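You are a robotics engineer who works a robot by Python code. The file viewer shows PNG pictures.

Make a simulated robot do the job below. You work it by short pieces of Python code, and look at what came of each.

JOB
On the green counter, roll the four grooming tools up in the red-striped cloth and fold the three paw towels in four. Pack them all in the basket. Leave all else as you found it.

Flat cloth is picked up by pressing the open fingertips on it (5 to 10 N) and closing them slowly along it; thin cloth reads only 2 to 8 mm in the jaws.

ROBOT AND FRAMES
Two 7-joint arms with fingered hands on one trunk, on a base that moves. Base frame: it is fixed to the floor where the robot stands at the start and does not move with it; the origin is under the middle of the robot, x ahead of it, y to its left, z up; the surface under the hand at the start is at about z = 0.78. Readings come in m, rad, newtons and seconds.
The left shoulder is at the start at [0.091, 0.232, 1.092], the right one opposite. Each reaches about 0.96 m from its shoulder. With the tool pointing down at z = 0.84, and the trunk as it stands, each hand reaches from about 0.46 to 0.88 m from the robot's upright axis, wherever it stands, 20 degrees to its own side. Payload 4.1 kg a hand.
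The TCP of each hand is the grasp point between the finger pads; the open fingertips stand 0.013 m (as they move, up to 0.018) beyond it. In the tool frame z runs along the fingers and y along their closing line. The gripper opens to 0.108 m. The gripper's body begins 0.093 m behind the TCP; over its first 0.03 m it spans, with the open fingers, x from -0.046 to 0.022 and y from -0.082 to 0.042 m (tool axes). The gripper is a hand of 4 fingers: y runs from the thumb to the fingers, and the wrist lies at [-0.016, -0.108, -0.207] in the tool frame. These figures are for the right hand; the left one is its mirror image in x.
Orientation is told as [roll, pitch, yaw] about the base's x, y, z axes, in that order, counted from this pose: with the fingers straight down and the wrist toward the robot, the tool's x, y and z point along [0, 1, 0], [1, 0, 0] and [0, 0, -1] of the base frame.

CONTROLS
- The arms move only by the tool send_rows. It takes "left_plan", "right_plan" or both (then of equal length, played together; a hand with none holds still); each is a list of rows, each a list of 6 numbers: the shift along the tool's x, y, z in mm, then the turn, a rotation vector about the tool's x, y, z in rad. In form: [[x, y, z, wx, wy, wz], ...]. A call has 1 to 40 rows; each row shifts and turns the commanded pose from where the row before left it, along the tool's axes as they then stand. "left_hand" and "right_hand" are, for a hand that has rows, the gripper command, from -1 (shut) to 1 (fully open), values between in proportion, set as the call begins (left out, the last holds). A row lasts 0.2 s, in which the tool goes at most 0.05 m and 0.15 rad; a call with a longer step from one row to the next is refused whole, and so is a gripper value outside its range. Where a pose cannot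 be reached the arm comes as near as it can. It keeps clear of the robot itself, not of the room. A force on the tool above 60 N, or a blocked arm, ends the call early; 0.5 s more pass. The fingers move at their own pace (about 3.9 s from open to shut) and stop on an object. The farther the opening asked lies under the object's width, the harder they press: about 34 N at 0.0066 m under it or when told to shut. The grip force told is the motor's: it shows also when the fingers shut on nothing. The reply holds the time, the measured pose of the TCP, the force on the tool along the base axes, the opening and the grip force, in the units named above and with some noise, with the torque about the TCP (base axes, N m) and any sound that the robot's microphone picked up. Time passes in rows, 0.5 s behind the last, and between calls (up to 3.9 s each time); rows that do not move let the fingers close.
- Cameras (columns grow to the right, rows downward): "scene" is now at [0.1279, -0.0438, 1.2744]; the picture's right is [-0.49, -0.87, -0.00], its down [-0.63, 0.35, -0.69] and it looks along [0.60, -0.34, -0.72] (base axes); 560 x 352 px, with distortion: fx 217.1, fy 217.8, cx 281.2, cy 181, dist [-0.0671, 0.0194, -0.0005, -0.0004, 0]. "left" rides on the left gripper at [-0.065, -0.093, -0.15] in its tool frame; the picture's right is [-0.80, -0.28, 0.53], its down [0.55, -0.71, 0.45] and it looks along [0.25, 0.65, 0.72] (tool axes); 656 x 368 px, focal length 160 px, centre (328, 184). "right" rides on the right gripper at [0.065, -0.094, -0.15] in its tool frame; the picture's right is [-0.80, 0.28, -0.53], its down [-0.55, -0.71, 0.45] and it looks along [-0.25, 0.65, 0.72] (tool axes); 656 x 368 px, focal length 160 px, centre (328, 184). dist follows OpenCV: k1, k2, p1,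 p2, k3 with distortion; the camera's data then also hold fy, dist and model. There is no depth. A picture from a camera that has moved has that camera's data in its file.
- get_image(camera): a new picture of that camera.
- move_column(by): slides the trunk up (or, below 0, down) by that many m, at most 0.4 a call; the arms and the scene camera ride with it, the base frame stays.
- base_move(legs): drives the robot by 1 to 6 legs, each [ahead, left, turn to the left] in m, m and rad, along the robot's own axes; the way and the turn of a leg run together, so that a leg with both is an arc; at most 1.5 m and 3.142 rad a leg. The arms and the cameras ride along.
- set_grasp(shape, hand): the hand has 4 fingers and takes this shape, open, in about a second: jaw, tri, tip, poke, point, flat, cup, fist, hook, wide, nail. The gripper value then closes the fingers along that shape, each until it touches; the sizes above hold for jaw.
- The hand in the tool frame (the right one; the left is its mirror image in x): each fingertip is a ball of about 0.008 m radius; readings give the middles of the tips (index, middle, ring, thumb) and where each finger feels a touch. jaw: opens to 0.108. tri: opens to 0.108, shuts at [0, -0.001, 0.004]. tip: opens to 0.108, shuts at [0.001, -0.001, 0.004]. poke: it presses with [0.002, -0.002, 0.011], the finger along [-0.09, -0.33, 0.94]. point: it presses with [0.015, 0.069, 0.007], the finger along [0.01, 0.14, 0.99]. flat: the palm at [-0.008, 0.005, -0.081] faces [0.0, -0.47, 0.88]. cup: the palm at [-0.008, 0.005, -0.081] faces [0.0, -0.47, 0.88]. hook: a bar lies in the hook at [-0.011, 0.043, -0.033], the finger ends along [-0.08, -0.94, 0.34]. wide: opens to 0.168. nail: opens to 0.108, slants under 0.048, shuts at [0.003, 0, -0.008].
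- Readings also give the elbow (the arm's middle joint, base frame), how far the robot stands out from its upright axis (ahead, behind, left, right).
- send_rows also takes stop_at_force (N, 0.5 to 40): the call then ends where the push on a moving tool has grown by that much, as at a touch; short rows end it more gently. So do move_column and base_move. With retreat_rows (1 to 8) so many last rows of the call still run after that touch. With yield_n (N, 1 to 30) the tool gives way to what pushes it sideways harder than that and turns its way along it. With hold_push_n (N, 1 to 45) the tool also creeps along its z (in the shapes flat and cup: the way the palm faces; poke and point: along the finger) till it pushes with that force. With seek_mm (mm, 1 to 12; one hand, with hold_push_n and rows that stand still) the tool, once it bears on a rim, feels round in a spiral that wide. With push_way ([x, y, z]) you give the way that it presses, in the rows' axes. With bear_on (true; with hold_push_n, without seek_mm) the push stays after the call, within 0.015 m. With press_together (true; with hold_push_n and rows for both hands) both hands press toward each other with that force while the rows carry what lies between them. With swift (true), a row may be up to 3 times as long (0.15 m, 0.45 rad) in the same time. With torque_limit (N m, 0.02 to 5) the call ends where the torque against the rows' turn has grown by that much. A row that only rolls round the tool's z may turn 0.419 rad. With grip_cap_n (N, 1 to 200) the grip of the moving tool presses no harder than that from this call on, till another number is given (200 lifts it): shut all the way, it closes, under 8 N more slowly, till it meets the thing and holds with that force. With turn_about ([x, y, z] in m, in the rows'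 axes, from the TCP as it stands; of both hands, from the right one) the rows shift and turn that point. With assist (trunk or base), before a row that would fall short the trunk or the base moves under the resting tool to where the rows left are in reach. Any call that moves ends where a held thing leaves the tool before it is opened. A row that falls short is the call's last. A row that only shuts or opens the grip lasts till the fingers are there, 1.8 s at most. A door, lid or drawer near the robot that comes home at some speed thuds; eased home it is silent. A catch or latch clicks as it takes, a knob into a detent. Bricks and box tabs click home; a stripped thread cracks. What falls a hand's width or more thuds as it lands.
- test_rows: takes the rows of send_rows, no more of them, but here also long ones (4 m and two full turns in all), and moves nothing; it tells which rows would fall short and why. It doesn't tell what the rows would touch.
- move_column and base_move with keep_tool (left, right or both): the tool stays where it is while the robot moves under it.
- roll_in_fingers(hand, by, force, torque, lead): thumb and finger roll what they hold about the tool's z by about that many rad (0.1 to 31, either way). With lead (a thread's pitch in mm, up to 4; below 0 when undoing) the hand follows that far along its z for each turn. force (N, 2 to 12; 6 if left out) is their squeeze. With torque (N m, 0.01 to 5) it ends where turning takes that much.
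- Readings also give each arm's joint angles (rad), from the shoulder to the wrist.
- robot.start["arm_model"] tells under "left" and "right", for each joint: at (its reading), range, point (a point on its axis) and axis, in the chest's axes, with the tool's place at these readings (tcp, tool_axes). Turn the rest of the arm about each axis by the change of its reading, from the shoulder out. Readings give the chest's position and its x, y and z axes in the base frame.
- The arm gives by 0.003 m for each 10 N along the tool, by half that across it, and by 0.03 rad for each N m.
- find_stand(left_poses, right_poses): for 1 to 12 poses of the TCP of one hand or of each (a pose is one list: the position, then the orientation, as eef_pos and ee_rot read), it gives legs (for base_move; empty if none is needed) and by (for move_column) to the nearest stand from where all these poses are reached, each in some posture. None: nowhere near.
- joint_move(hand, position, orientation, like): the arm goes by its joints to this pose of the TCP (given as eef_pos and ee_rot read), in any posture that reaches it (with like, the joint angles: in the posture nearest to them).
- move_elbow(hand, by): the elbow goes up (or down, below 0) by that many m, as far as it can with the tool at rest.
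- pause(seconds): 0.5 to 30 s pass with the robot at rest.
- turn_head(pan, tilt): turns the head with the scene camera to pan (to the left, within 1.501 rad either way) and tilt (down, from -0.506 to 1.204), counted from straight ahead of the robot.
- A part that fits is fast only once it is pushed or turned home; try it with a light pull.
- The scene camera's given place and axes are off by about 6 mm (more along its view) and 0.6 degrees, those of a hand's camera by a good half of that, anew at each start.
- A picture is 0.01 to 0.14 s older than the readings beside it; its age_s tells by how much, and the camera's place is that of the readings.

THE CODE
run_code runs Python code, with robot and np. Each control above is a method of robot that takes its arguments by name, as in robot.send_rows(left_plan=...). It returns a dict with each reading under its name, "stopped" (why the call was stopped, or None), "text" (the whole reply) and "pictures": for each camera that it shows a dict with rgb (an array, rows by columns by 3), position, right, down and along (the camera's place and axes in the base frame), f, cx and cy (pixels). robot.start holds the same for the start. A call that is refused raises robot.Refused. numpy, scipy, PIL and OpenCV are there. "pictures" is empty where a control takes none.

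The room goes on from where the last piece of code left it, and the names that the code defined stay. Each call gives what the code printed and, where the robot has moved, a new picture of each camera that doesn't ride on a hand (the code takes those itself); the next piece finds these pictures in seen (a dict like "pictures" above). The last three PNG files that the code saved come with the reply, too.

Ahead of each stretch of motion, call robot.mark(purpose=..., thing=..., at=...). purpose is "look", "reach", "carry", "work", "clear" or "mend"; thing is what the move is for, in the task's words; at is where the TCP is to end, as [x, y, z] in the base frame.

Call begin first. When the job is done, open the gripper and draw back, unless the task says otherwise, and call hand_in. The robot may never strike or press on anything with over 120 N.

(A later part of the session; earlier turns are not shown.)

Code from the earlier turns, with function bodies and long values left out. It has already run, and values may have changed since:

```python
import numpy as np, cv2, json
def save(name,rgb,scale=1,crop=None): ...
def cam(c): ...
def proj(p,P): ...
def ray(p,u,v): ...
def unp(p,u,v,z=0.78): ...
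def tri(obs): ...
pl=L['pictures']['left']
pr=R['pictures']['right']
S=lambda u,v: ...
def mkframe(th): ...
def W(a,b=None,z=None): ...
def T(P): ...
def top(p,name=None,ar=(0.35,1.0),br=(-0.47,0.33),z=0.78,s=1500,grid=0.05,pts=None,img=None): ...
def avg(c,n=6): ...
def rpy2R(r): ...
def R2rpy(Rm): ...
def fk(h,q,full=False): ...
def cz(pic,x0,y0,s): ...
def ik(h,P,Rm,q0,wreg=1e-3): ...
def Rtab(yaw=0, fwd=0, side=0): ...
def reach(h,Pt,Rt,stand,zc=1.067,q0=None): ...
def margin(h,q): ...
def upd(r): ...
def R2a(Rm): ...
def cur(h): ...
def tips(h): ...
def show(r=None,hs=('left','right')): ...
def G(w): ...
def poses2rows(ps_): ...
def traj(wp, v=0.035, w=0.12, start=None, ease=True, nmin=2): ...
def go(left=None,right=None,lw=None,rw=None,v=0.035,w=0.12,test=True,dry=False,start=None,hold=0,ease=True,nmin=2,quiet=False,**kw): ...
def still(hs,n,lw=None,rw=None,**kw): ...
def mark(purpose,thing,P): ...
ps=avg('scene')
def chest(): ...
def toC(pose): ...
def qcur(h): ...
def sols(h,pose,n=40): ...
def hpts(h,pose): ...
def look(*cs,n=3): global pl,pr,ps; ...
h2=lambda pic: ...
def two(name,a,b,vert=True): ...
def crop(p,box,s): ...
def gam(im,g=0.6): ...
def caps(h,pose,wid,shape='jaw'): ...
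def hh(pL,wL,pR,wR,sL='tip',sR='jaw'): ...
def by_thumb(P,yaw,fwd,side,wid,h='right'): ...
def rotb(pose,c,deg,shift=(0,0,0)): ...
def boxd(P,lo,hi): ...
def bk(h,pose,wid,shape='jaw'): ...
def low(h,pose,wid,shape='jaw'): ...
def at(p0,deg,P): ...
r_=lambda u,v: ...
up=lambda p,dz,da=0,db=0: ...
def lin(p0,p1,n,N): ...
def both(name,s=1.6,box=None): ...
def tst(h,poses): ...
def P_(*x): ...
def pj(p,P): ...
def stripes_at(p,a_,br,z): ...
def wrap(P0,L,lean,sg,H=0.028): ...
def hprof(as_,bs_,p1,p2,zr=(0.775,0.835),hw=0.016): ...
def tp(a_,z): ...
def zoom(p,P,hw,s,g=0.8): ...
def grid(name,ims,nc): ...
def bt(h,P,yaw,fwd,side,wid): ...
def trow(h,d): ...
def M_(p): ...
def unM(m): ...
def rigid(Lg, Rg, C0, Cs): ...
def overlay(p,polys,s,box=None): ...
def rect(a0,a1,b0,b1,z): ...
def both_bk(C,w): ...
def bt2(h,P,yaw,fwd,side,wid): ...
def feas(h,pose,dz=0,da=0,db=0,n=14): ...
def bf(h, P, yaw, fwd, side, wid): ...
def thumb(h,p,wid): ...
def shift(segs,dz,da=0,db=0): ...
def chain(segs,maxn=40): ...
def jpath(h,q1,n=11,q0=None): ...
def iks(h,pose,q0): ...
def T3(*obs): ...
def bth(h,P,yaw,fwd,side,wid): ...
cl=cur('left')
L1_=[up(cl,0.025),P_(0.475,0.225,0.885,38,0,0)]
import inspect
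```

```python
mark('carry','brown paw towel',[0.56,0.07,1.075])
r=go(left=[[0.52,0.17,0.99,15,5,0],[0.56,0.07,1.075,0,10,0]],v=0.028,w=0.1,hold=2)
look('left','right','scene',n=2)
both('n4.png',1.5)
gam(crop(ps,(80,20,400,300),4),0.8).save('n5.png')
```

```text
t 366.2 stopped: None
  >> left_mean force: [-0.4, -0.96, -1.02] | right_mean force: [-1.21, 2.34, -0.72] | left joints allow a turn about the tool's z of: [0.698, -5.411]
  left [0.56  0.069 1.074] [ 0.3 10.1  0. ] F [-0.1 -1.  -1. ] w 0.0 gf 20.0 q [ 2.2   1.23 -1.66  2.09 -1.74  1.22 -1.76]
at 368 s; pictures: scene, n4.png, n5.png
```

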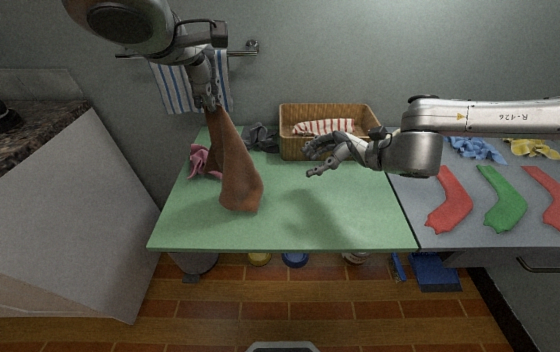

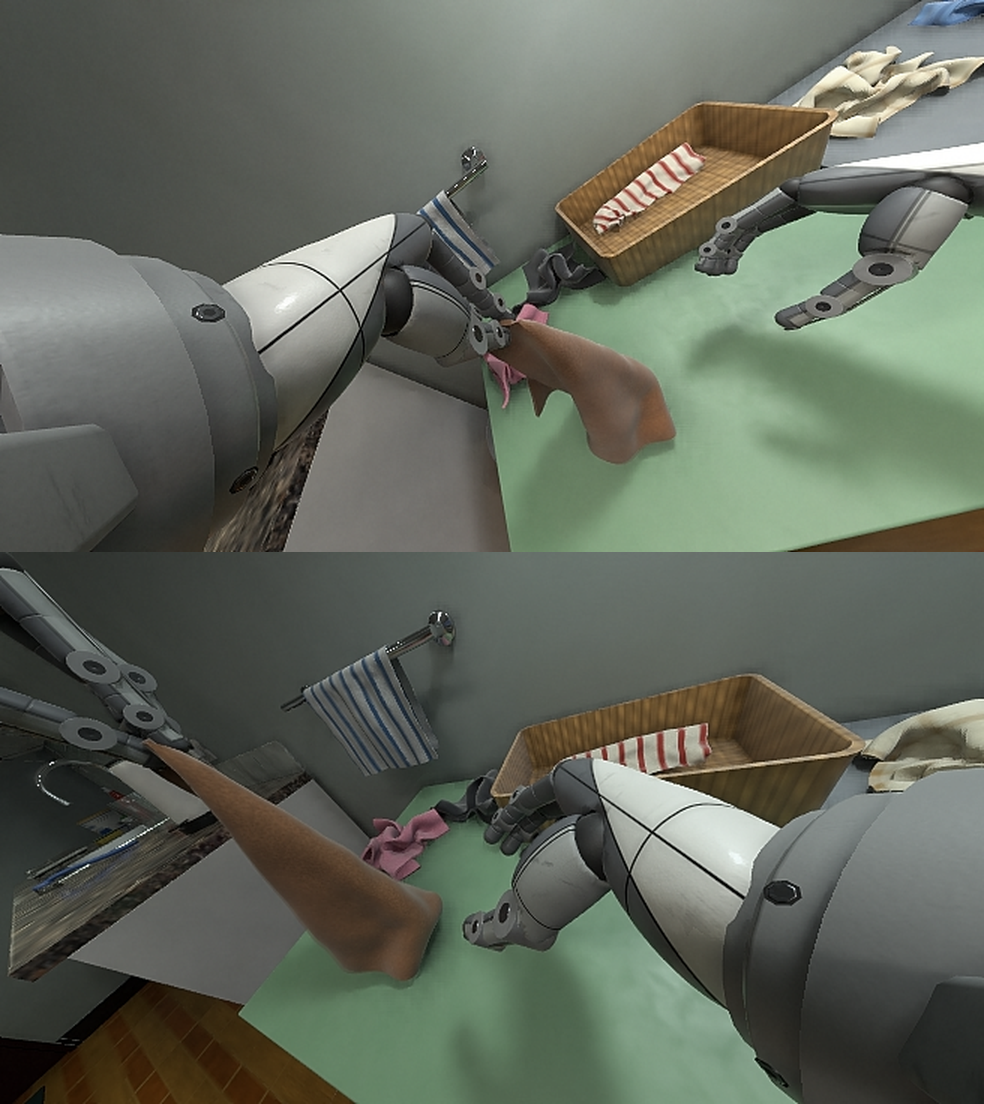

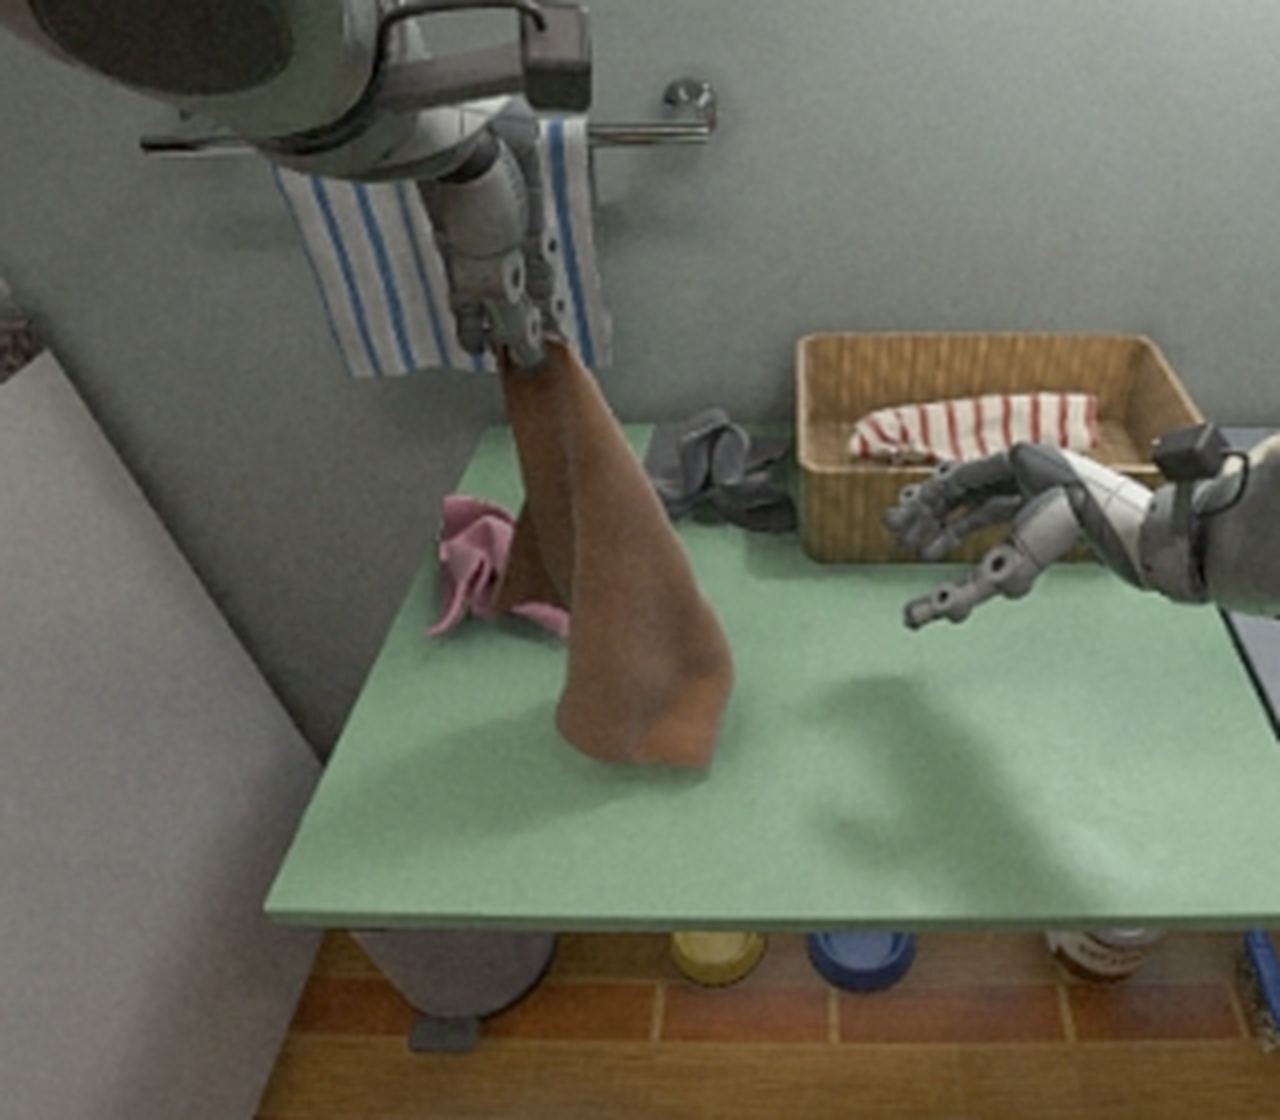

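```python
look('left','right','scene',n=6)
grid('n6.png',[zoom(pl,(0.56,0.06,0.85),70,5,0.65),zoom(pr,(0.56,0.06,0.88),90,3.9,0.65),zoom(ps,(0.56,0.06,0.90),65,5.4,0.65)],3)
```

```text
at 368 s; pictures: none, as the robot has not moved
```

View /tmp/n6.png

```text
The path /tmp/n6.png does not exist. Please provide a valid path.
```

```python
import os; print(os.getcwd(), os.path.exists('n6.png'), os.path.getsize('n6.png'))
zoom(pl,(0.56,0.06,0.85),70,6,0.65).save('n7.png');zoom(pr,(0.56,0.06,0.88),100,4.5,0.65).save('n8.png');zoom(ps,(0.56,0.06,0.90),65,6.5,0.65).save('n9.png')
```

```text
/workdir/runs/start0 True 830403
at 368 s; pictures: n7.png, n8.png, n9.png
```

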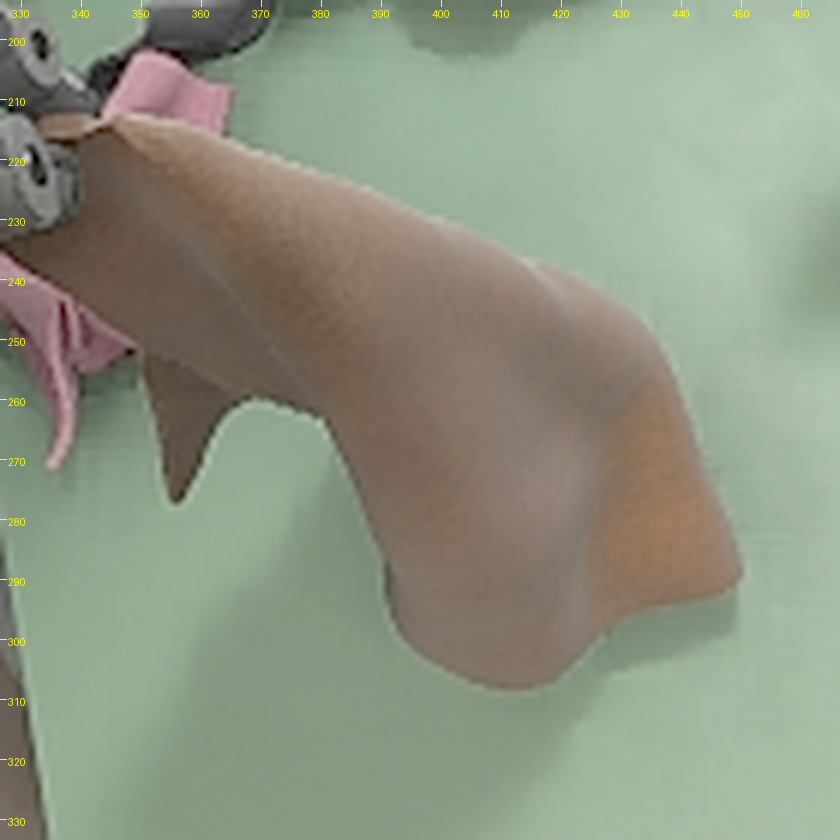

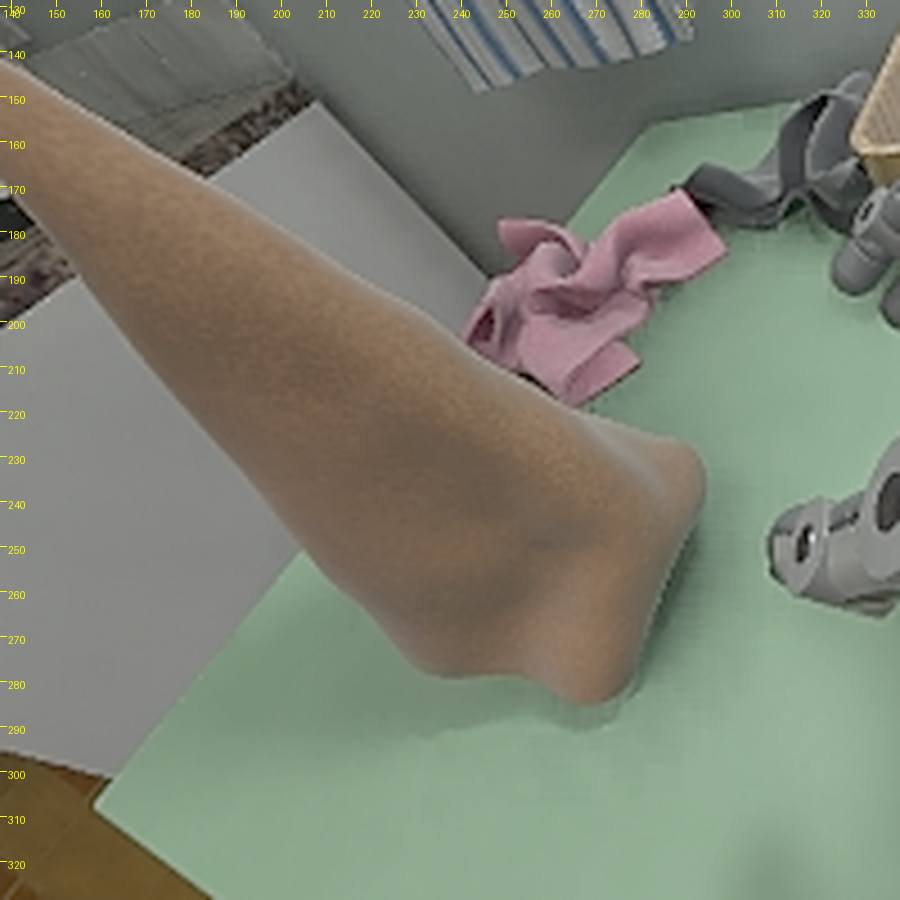

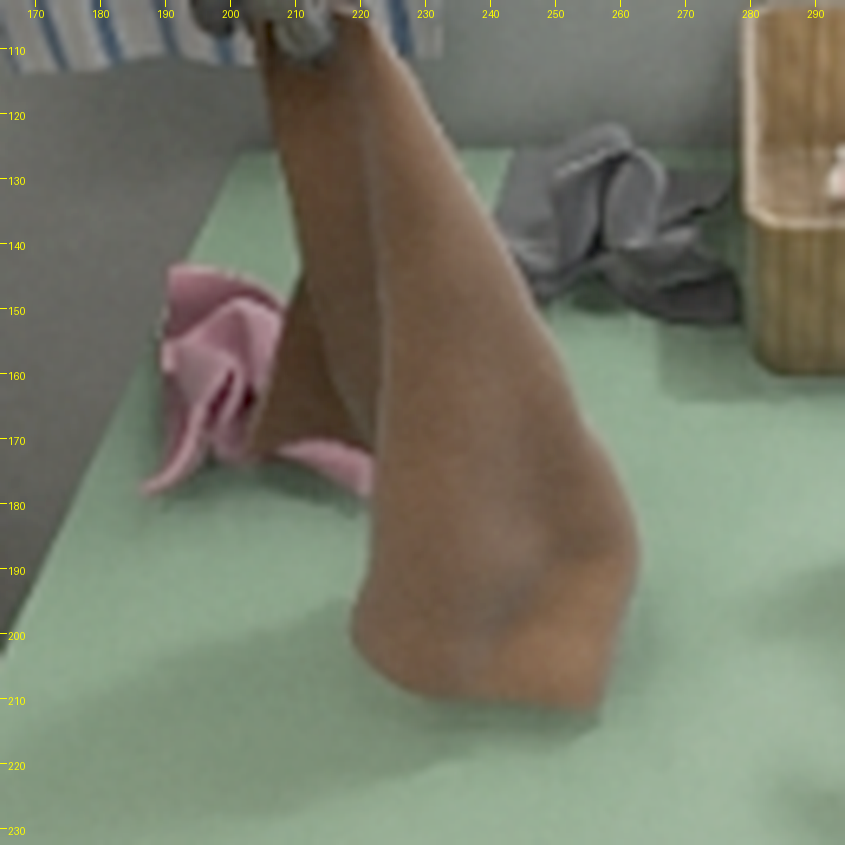

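```python
T3((pl,356,277.5),(ps,202.5,173.5))
T3((pl,450,290),(ps,256.5,212),(pr,272,284))
T3((pl,405,306),(ps,224,206),(pr,233,277))
T3((pl,435,250),(ps,262,185),(pr,292,232))
print(tips('left'))
```

```text
[0.559 0.139 0.883] [[0.5, -0.2], [-0.5, -0.1]]
[0.505 0.003 0.794] [[1.4, -0.3], [-1.7, -1.2], [1.1, 2.0]]
[0.501 0.085 0.816] [[2.6, 0.7], [-1.0, 0.8], [0.3, -2.9]]
[ 0.576 -0.014  0.826] [[-3.8, -5.9], [0.1, -1.2], [-2.1, 8.3]]
[[0.565 0.059 1.07 ]
 [0.56  0.083 1.07 ]
 [0.559 0.096 1.074]
 [0.553 0.068 1.069]]
at 368 s; pictures: none, as the robot has not moved
```

```python
mark('carry','brown paw towel',[0.56,0.05,1.135])
r=go(left=[[0.56,0.05,1.135,0,12,0]],v=0.03,w=0.1,hold=3)
look('left','right','scene',n=4)
zoom(pl,(0.56,0.04,0.88),80,5.5,0.65).save('n10.png');zoom(pr,(0.56,0.04,0.95),120,3.7,0.65).save('n11.png');zoom(ps,(0.56,0.04,0.97),75,6,0.65).save('n12.png')
```

```text
t 370.3 stopped: None
  >> left_mean force: [-0.45, -0.76, -2.05] | right_mean force: [-1.11, 2.31, -0.66] | left joints allow a turn about the tool's z of: [0.873, -5.411]
  left [0.56  0.05  1.135] [-0.1 11.8  0.1] F [-0.1 -0.8 -2.2] w 0.0 gf 20.3 q [ 2.28  1.2  -1.63  1.99 -1.65  1.26 -1.84]
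at 374 s; pictures: scene, n10.png, n11.png, n12.png
```

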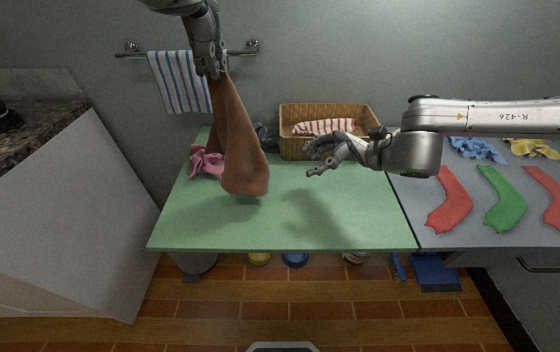

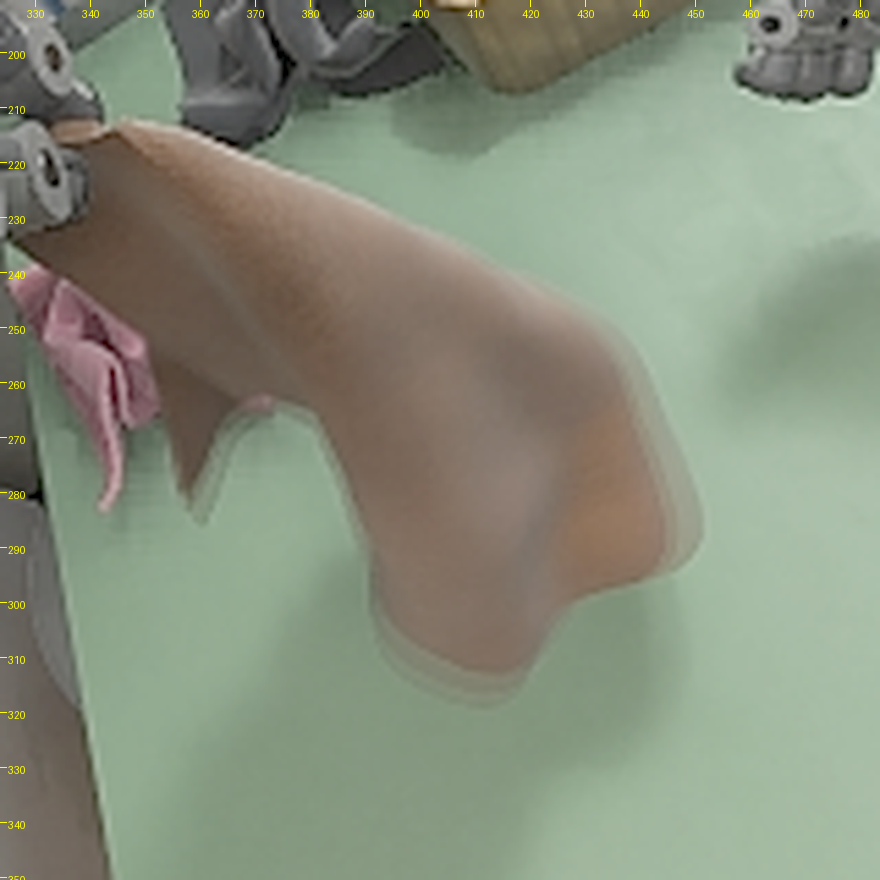

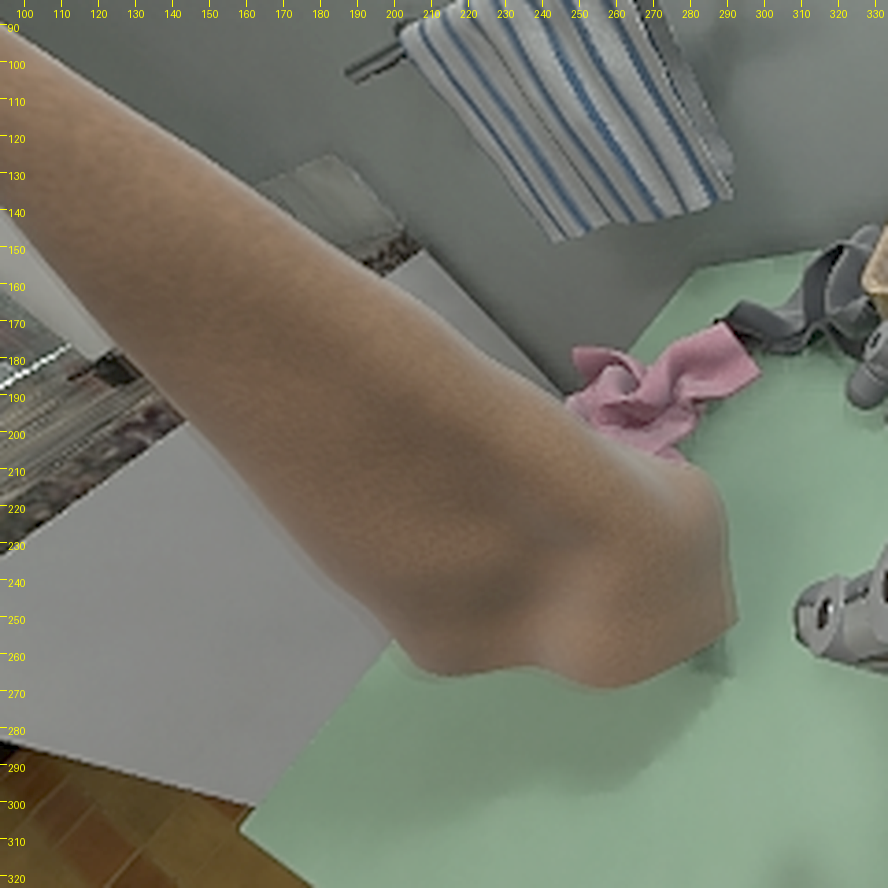

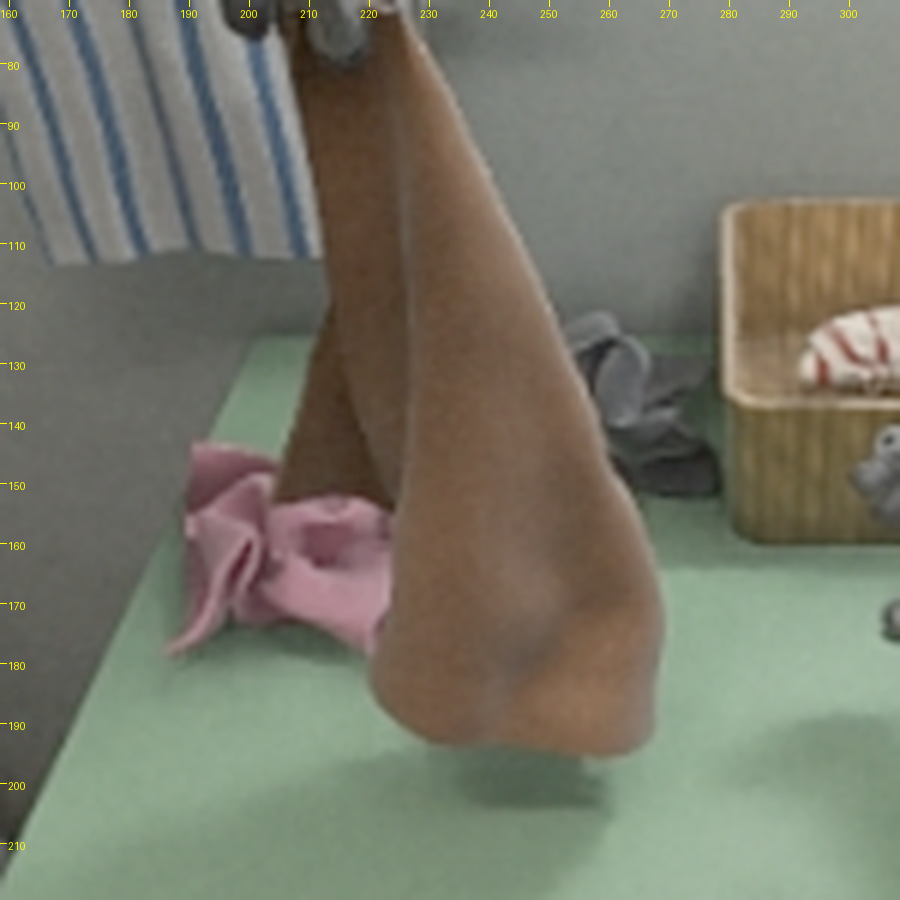

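```python
look('left','right','scene',n=6)
zoom(pl,(0.56,0.04,0.88),80,6,0.55).save('n13.png');zoom(ps,(0.56,0.04,0.97),75,7,0.55).save('n14.png')
T3((pr,292,251),(ps,257,196))
print(T(np.array(pr['position'])),T(np.array(pl['position'])),T(np.array(ps['position'])))
for y,f,s in [(-45,10,0),(-60,10,0),(-90,10,0),(0,10,45),(-30,10,30),(-45,10,30),(-45,10,45),(-70,10,30),(-60,40,0),(-90,40,0),(-90,60,0),(-90,40,30),(-90,10,-30)]:
    t,_=chain([dict(left=[[0.56,0.05,1.135,y,f,s]])]); print((y,f,s),t[:230])
```

```text
[0.571 0.005 0.781] [[0.5, 1.2], [-0.4, -0.8]]
[ 0.476 -0.217  1.059] [ 0.437 -0.016  1.262] [ 0.154 -0.07   1.275]
(-45, 10, 0) 6 every row is in reach
(-60, 10, 0) 8 left hand would fall short: row 8 (row 8: joint 7 at its end ; short by 0.0 m and 0.105 rad; another posture of the arm reaches the last pose) || segs of rows: 00000000
(-90, 10, 0) 12 left hand would fall short: row 8, 9, 10, 11, 12 (row 8: joint 7 at its end ; short by 0.0 m and 0.105 rad; another posture of the arm reaches the last pose) || segs of rows: 000000000000
(0, 10, 45) 6 every row is in reach
(-30, 10, 30) 5 every row is in reach
(-45, 10, 30) 7 every row is in reach
(-45, 10, 45) 8 every row is in reach
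(-70, 10, 30) 9 left hand would fall short: row 8, 9 (row 8: joint 7 at its end ; short by 0.0 m and 0.087 rad; another posture of the arm reaches the last pose) || segs of rows: 000000000
(-60, 40, 0) 9 left hand would fall short: row 8, 9 (row 8: joint 7 at its end ; short by 0.0 m and 0.105 rad; another posture of the arm reaches the last pose) || segs of rows: 000000000
(-90, 40, 0) 12 left hand would fall short: row 8, 9, 10, 11, 12 (row 8: joint 7 at its end ; short by 0.0 m and 0.122 rad; another posture of the arm reaches the last pose) || segs of rows: 000000000000
(-90, 60, 0) 13 left hand would fall short: row 8, 9, 10, 11, 12, 13 (row 8: joint 7 at its end ; short by 0.0 m and 0.122 rad; another posture of the arm reaches the last pose) || segs of rows: 0000000000000
(-90, 40, 30) 11 left hand would fall short: row 8, 9, 10, 11 (row 8: joint 7 at its end ; short by 0.0 m and 0.07 rad; another posture of the arm reaches the last pose) || segs of rows: 00000000000
(-90, 10, -30) 13 left hand would fall short: row 9, 10, 11, 12, 13 (row 9: joint 7 at its end ; short by 0.001 m and 0.122 rad; another posture of the arm reaches the last pose) || segs of rows: 0000000000000
at 374 s; pictures: scene, n13.png, n14.png
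```

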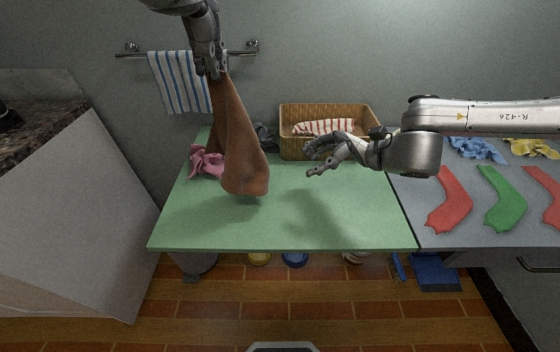

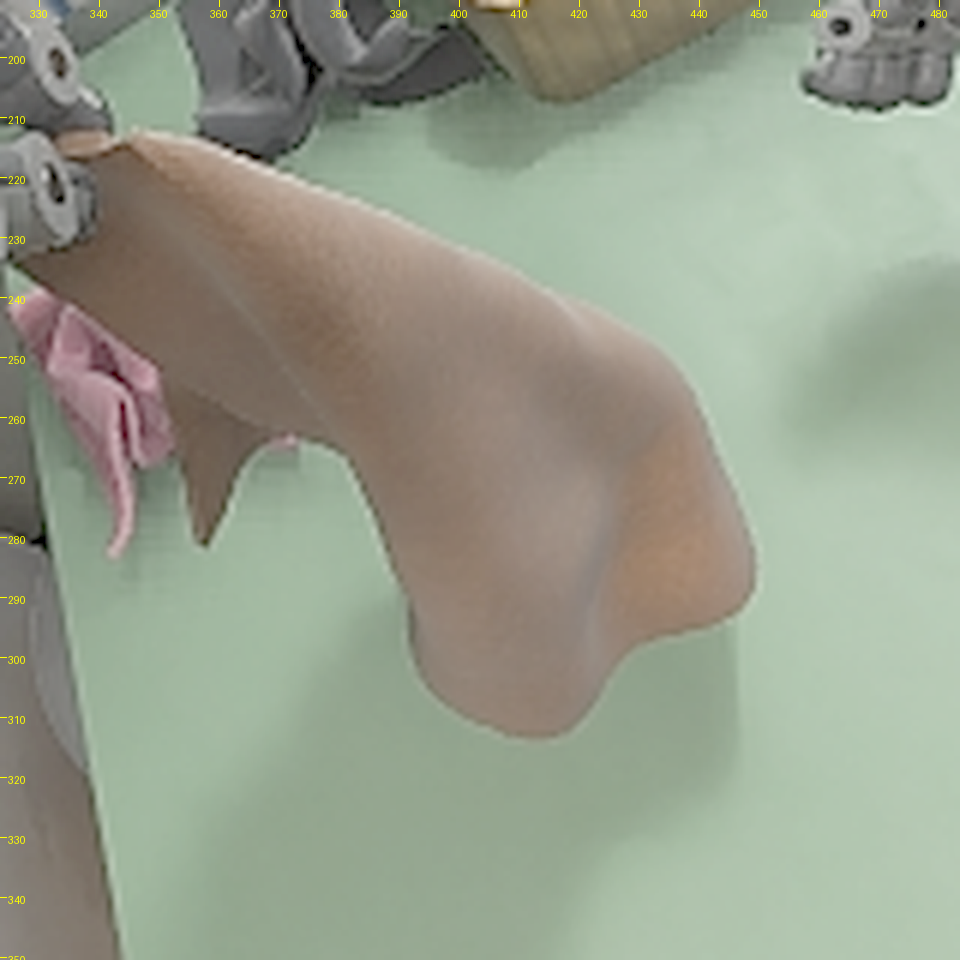

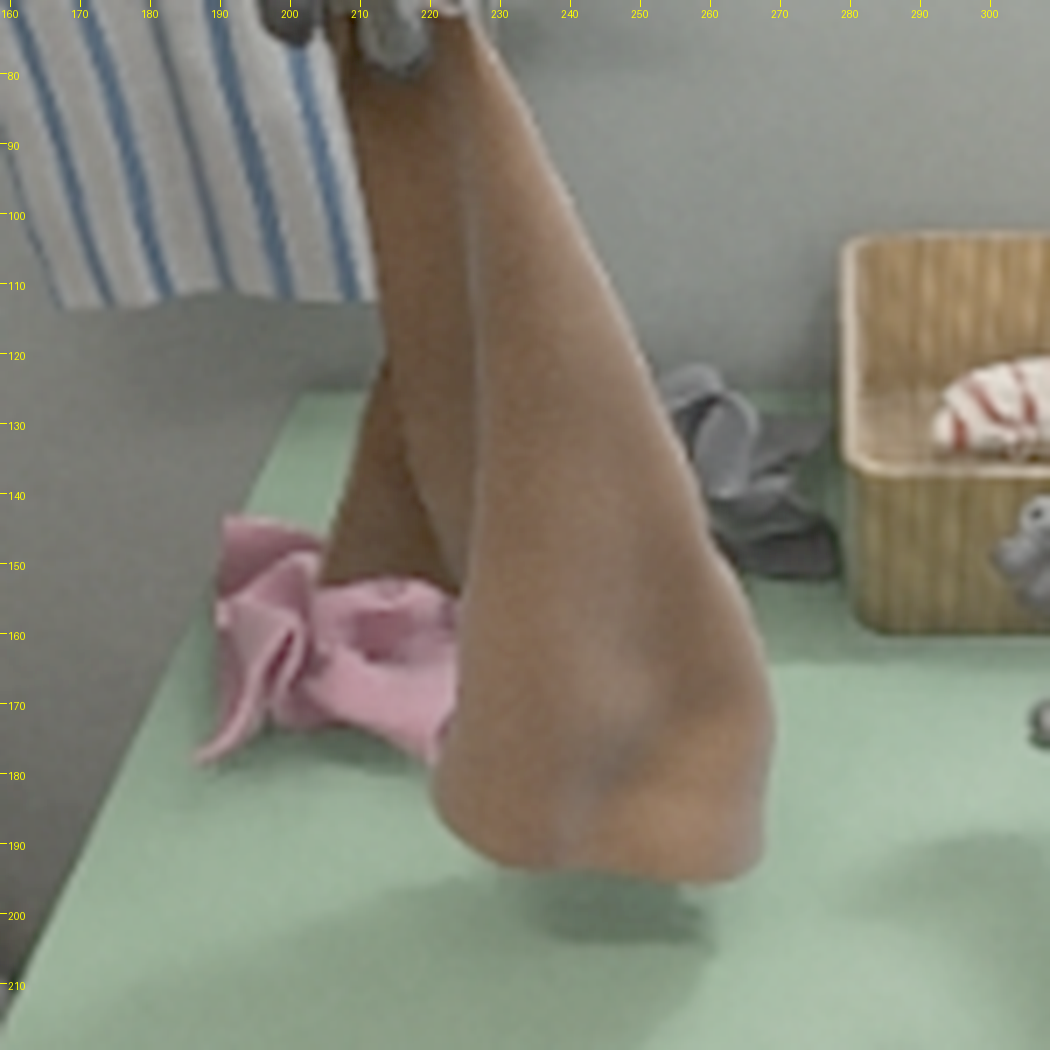

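```python
mark('work','brown paw towel',[0.56,0.05,1.145])
r=go(left=[[0.56,0.05,1.145,-48,10,38]],v=0.03,w=0.13,hold=6)
look('left','right','scene',n=1)
zoom(pl,(0.56,0.04,0.92),100,4.5,0.6).save('n15.png');zoom(pr,(0.56,0.04,0.95),120,3.7,0.6).save('n16.png');zoom(ps,(0.56,0.04,0.97),75,6,0.6).save('n17.png')
```

```text
t 377.8 stopped: None
  >> left_mean force: [0.28, 0.76, -0.03] | right_mean force: [-1.23, 2.41, -0.58] | left joints allow a turn about the tool's z of: [0.175, -5.934]
  left [0.56  0.05  1.145] [-48.1  10.1  37.8] F [ 0.   0.9 -0.1] w 0.0 gf 20.4 q [ 2.28  1.25 -1.59  2.12 -1.8   1.08 -2.62]
at 380 s; pictures: scene, n15.png, n16.png, n17.png
```

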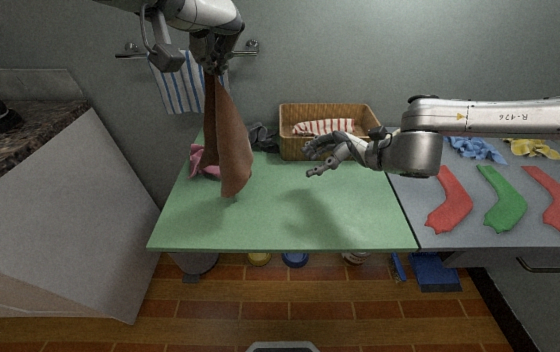

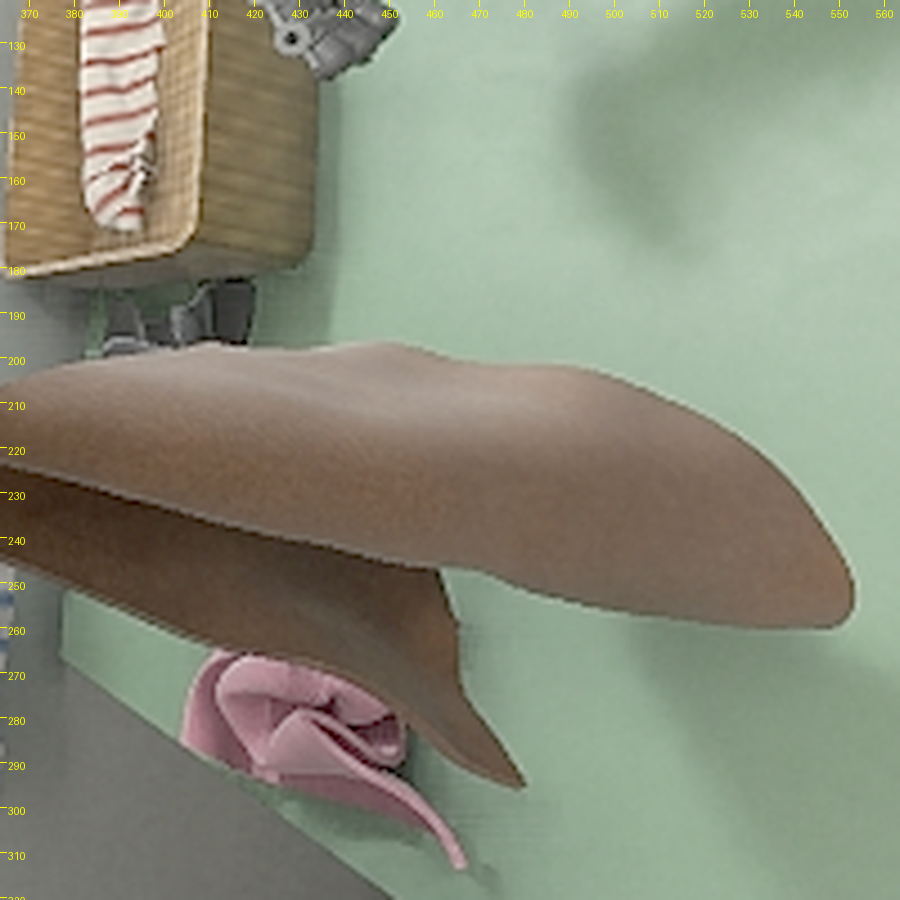

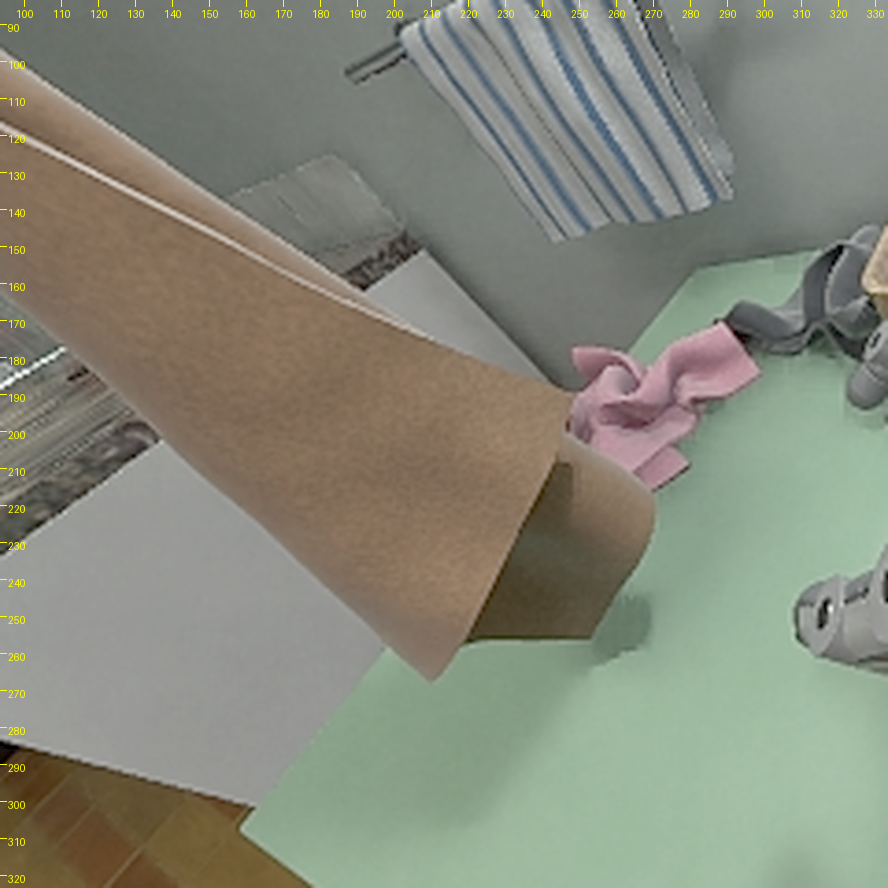

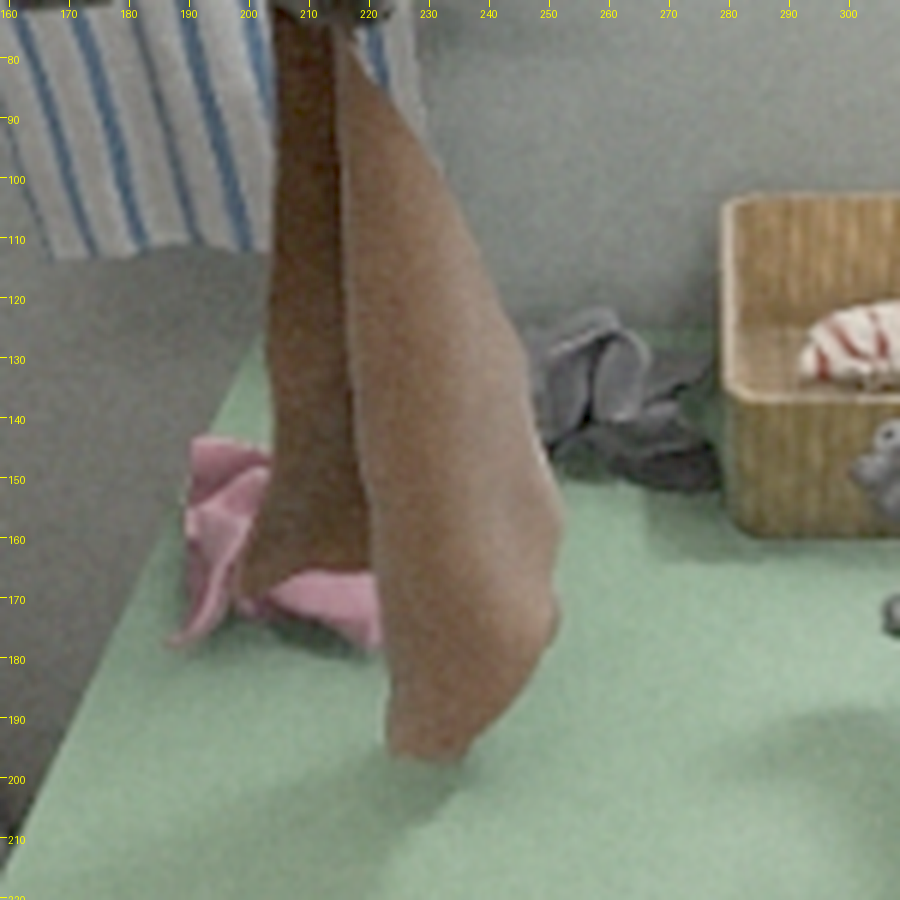

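```python
look('left','right','scene',n=5)
Cg=(0.59,0.01,0.92)
grid('n18.png',[zoom(pl,Cg,60,5,0.6),zoom(pr,Cg,60,5,0.6),zoom(ps,Cg,40,7.5,0.6)],3)
gam(crop(pr,(0,0,400,368),2.6),0.65).save('n19.png')
T3((pr,247.5,189),(ps,252,158))
T3((pr,247.5,189),(pl,449,197))
T3((pr,247.5,189),(pl,411,197))
T3((pl,480,295),(ps,198,170))
T3((pr,211,267),(pl,551,258),(ps,226,197))
```

```text
[0.586 0.006 0.932] [[1.5, 9.9], [-0.4, -6.2]]
[0.584 0.002 0.941] [[-1.5, 7.5], [-8.3, -1.4]]
[0.609 0.009 0.955] [[-0.2, -10.6], [10.3, 1.0]]
[0.546 0.141 0.907] [[-0.4, -1.3], [-0.7, 0.1]]
[0.493 0.07  0.871] [[0.8, 2.0], [-0.5, -1.9], [-1.5, -1.2]]
at 384 s; pictures: n18.png, n19.png
```

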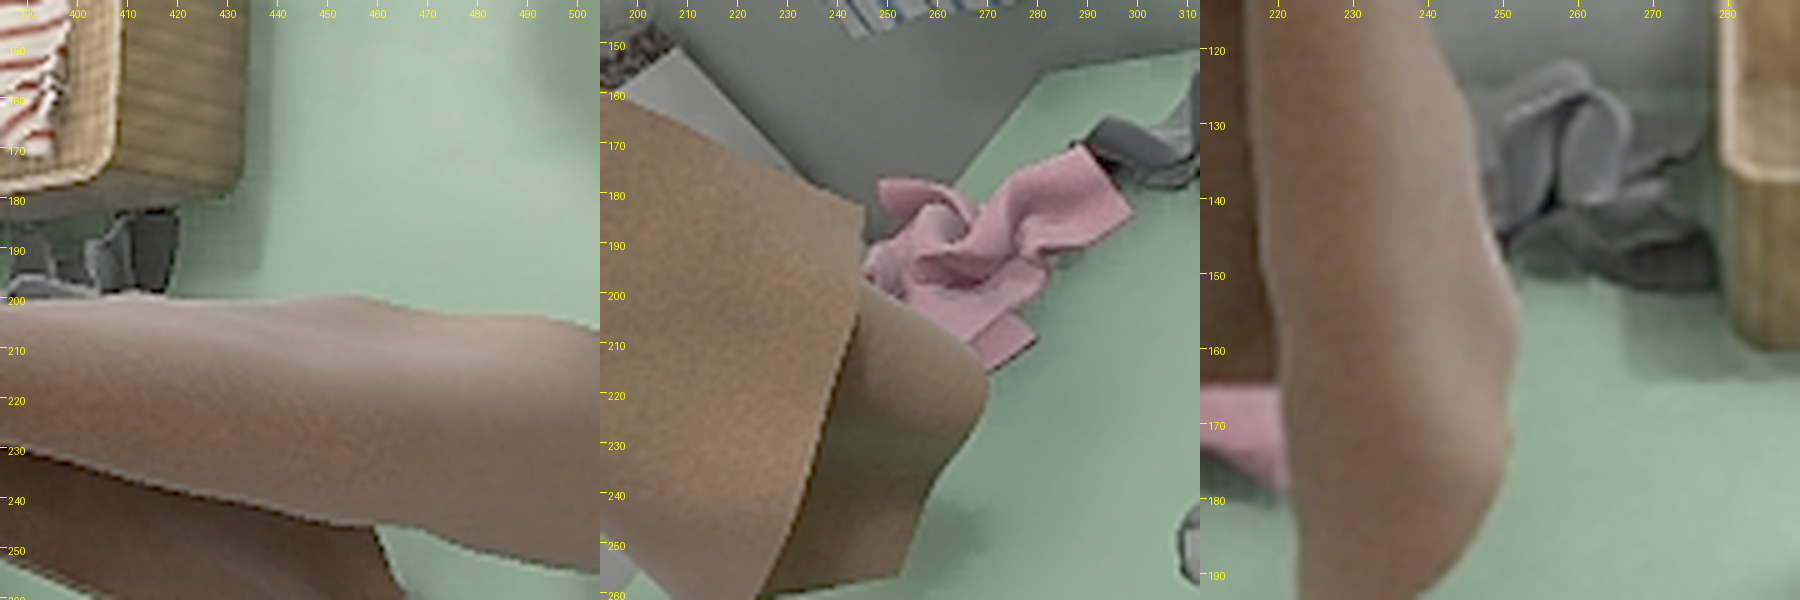

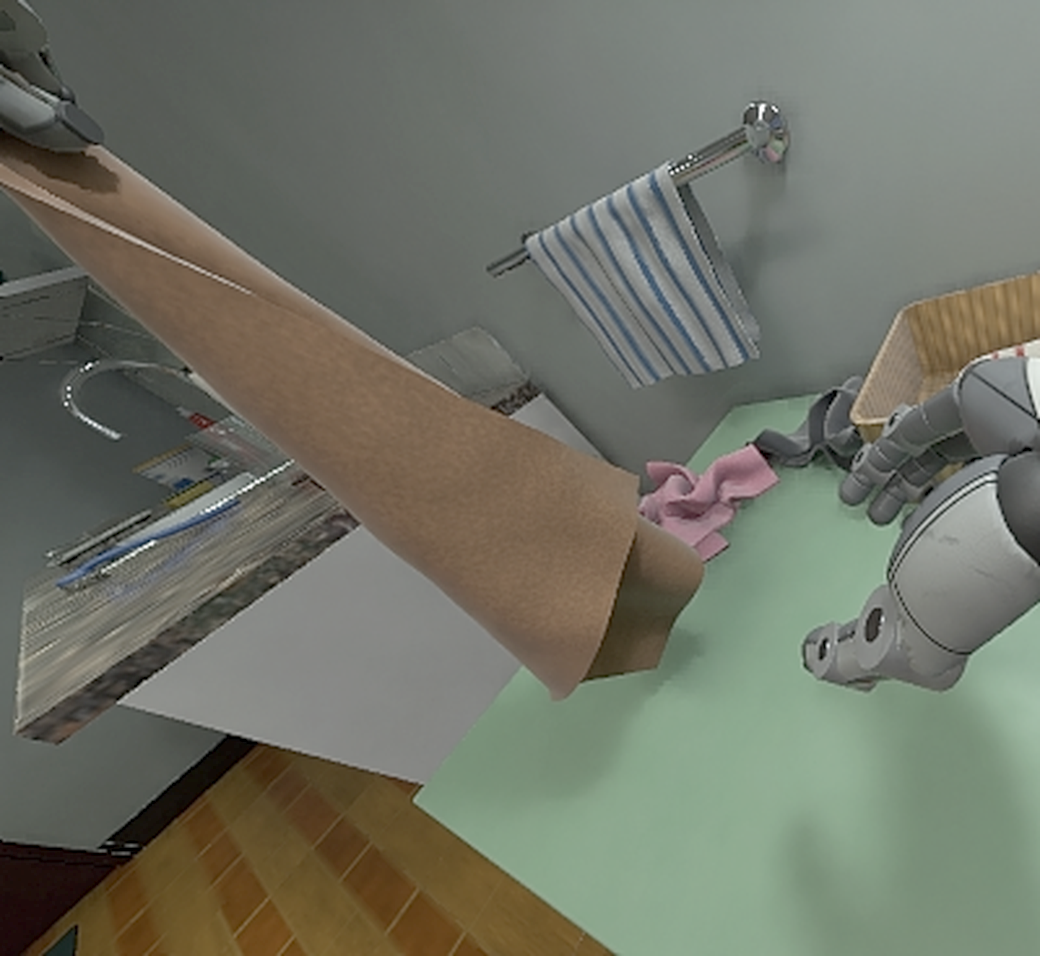

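```python
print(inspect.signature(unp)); 
def ray(p,u,v):
    o=T(np.array(p['position'])); 
    q=T(unp(p,u,v,0.78)) if True else None
    d=q-o; return o,d/np.linalg.norm(d)
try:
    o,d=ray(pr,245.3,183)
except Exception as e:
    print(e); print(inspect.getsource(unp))
for s in np.arange(0.26,0.34,0.01):
    P=o+s*d; print(round(s,2),P.round(3),round(np.linalg.norm(P-[0.56,0.05,1.145]),3),pj(ps,P).round(1),pj(pl,P).round(1))
PR1=pr;PS1=ps;PL1=pl
Cg=np.array([0.60,0.02,0.937])
for y,f,s in [(45,0,55),(60,0,55),(75,0,55),(90,0,55),(60,0,70),(75,0,70),(60,0,40),(75,0,40),(90,0,40)]:
    R=Rtab(y,f,s); pre=np.r_[Cg-0.05*R[:,2],y,f,s]; g=np.r_[Cg+0.02*R[:,2],y,f,s]
    t,_=chain([dict(right=[pre]),dict(right=[g])]); print((y,f,s),R[:,2].round(2),t[:200])
```

```text
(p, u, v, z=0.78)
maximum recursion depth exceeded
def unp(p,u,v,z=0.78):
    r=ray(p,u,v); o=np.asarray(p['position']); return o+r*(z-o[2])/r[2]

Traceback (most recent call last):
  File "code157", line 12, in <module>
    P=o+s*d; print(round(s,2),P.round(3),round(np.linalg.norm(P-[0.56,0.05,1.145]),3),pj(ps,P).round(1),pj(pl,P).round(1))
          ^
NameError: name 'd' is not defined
at 384 s; pictures: none, as the robot has not moved
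```

```python
def ray(p,u,v):
    xd=(u-p['cx'])/p['f']; yd=(v-p['cy'])/p.get('fy',p['f']); x,y=xd,yd
    if p.get('dist') is not None:
        k1,k2,p1,p2,k3=p['dist']
        for _ in range(30):
            r2=x*x+y*y; s=1+k1*r2+k2*r2*r2+k3*r2**3
            x,y=(xd-2*p1*x*y-p2*(r2+2*x*x))/s,(yd-p1*(r2+2*y*y)-2*p2*x*y)/s
    r=x*np.asarray(p['right'])+y*np.asarray(p['down'])+np.asarray(p['along']); return r/np.linalg.norm(r)
def tray(p,u,v):
    o=np.array(p['position']); return T(o),T(o+ray(p,u,v))-T(o)
T3((pl,480,295),(ps,198,170))
o_,d_=tray(pr,245.3,183)
for s_ in np.arange(0.26,0.34,0.01):
    Pq=o_+s_*d_; print(round(s_,2),Pq.round(3),round(np.linalg.norm(Pq-[0.56,0.05,1.145]),3),pj(ps,Pq).round(1),pj(pl,Pq).round(1))
PR1=pr;PS1=ps;PL1=pl
Cg=np.array([0.60,0.02,0.937])
for y_,f_,s_ in [(45,0,55),(60,0,55),(75,0,55),(90,0,55),(60,0,70),(75,0,70),(60,0,40),(75,0,40),(90,0,40)]:
    R_=Rtab(y_,f_,s_); pre=np.r_[Cg-0.05*R_[:,2],y_,f_,s_]; g_=np.r_[Cg+0.02*R_[:,2],y_,f_,s_]
    t_,_=chain([dict(right=[pre]),dict(right=[g_])]); print((y_,f_,s_),R_[:,2].round(2),t_[:200])
```

```text
[0.546 0.141 0.907] [[-0.4, -1.3], [-0.7, 0.1]]
0.26 [ 0.593 -0.007  0.96 ] 0.197 [256.1 141.3] [427.8 189. ]
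0.27 [0.597 0.001 0.956] 0.199 [253.1 141.5] [426.9 193.9]
0.28 [0.602 0.009 0.952] 0.202 [250.2 141.7] [426.1 198.7]
0.29 [0.606 0.017 0.948] 0.205 [247.4 141.9] [425.3 203.3]
0.3 [0.611 0.025 0.944] 0.208 [244.6 142.1] [424.5 207.8]
0.31 [0.615 0.034 0.941] 0.212 [241.9 142.2] [423.8 212.2]
0.32 [0.62  0.042 0.937] 0.217 [239.3 142.4] [423.  216.4]
0.33 [0.624 0.05  0.933] 0.222 [236.7 142.6] [422.3 220.5]
0.34 [0.629 0.058 0.929] 0.227 [234.1 142.8] [421.6 224.5]
(45, 0, 55) [-0.58  0.58 -0.57] 8 every row is in reach
(60, 0, 55) [-0.71  0.41 -0.57] 10 every row is in reach
(75, 0, 55) [-0.79  0.21 -0.57] 12 every row is in reach
(90, 0, 55) [-0.82  0.   -0.57] 14 right hand would fall short: row 12 (row 12: joint 5 at its end ; short by 0.012 m and 0.105 rad; another posture of the arm reaches the last pose) || segs of rows: 00000000000011
(60, 0, 70) [-0.81  0.47 -0.34] 10 every row is in reach
(75, 0, 70) [-0.91  0.24 -0.34] 12 right hand would fall short: row 10 (row 10: the arm is stretched; short by 0.003 m and 0.017 rad; another posture of the arm reaches the last pose) || segs of rows: 000000000011
(60, 0, 40) [-0.56  0.32 -0.77] 10 every row is in reach
(75, 0, 40) [-0.62  0.17 -0.77] 12 every row is in reach
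(90, 0, 40) [-0.64  0.   -0.77] 14 every row is in reach
at 384 s; pictures: scene
```

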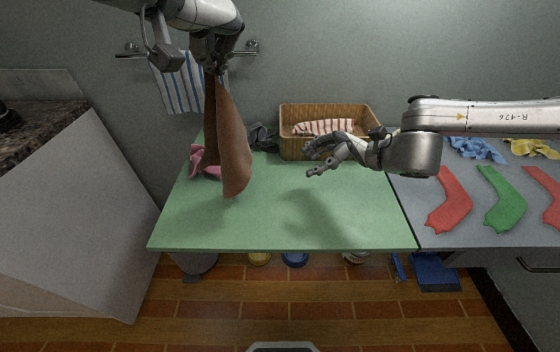

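```python
mark('reach','brown paw towel corner',[0.60,0.02,0.94])
r=go(right=[[0.63,-0.085,0.96,35,0,55],[0.665,-0.005,0.985,68,0,55]],rw=0.052,v=0.03,w=0.12,hold=2)
look('left','right','scene',n=3)
Cg=(0.61,0.025,0.944)
grid('n20.png',[zoom(pl,Cg,60,5,0.6),zoom(pr,Cg,60,5,0.6),zoom(ps,Cg,40,7.5,0.6)],3)
gam(crop(pr,(0,0,656,368),2),0.65).save('n21.png')
```

```text
t 387.7 stopped: None
  >> left_mean force: [-0.22, 0.71, 0.24] | right_mean force: [0.58, 0.37, 1.01] | right joints allow a turn about the tool's z of: [1.047, -0.349]
  right [ 0.664 -0.004  0.985] [67.8  0.2 55.1] F [0.3 0.8 1.1] w 0.0522 gf 0.0 q [ 1.88  0.36 -2.14  0.65 -2.72 -1.47 -0.57]
at 388 s; pictures: scene, n20.png, n21.png
```

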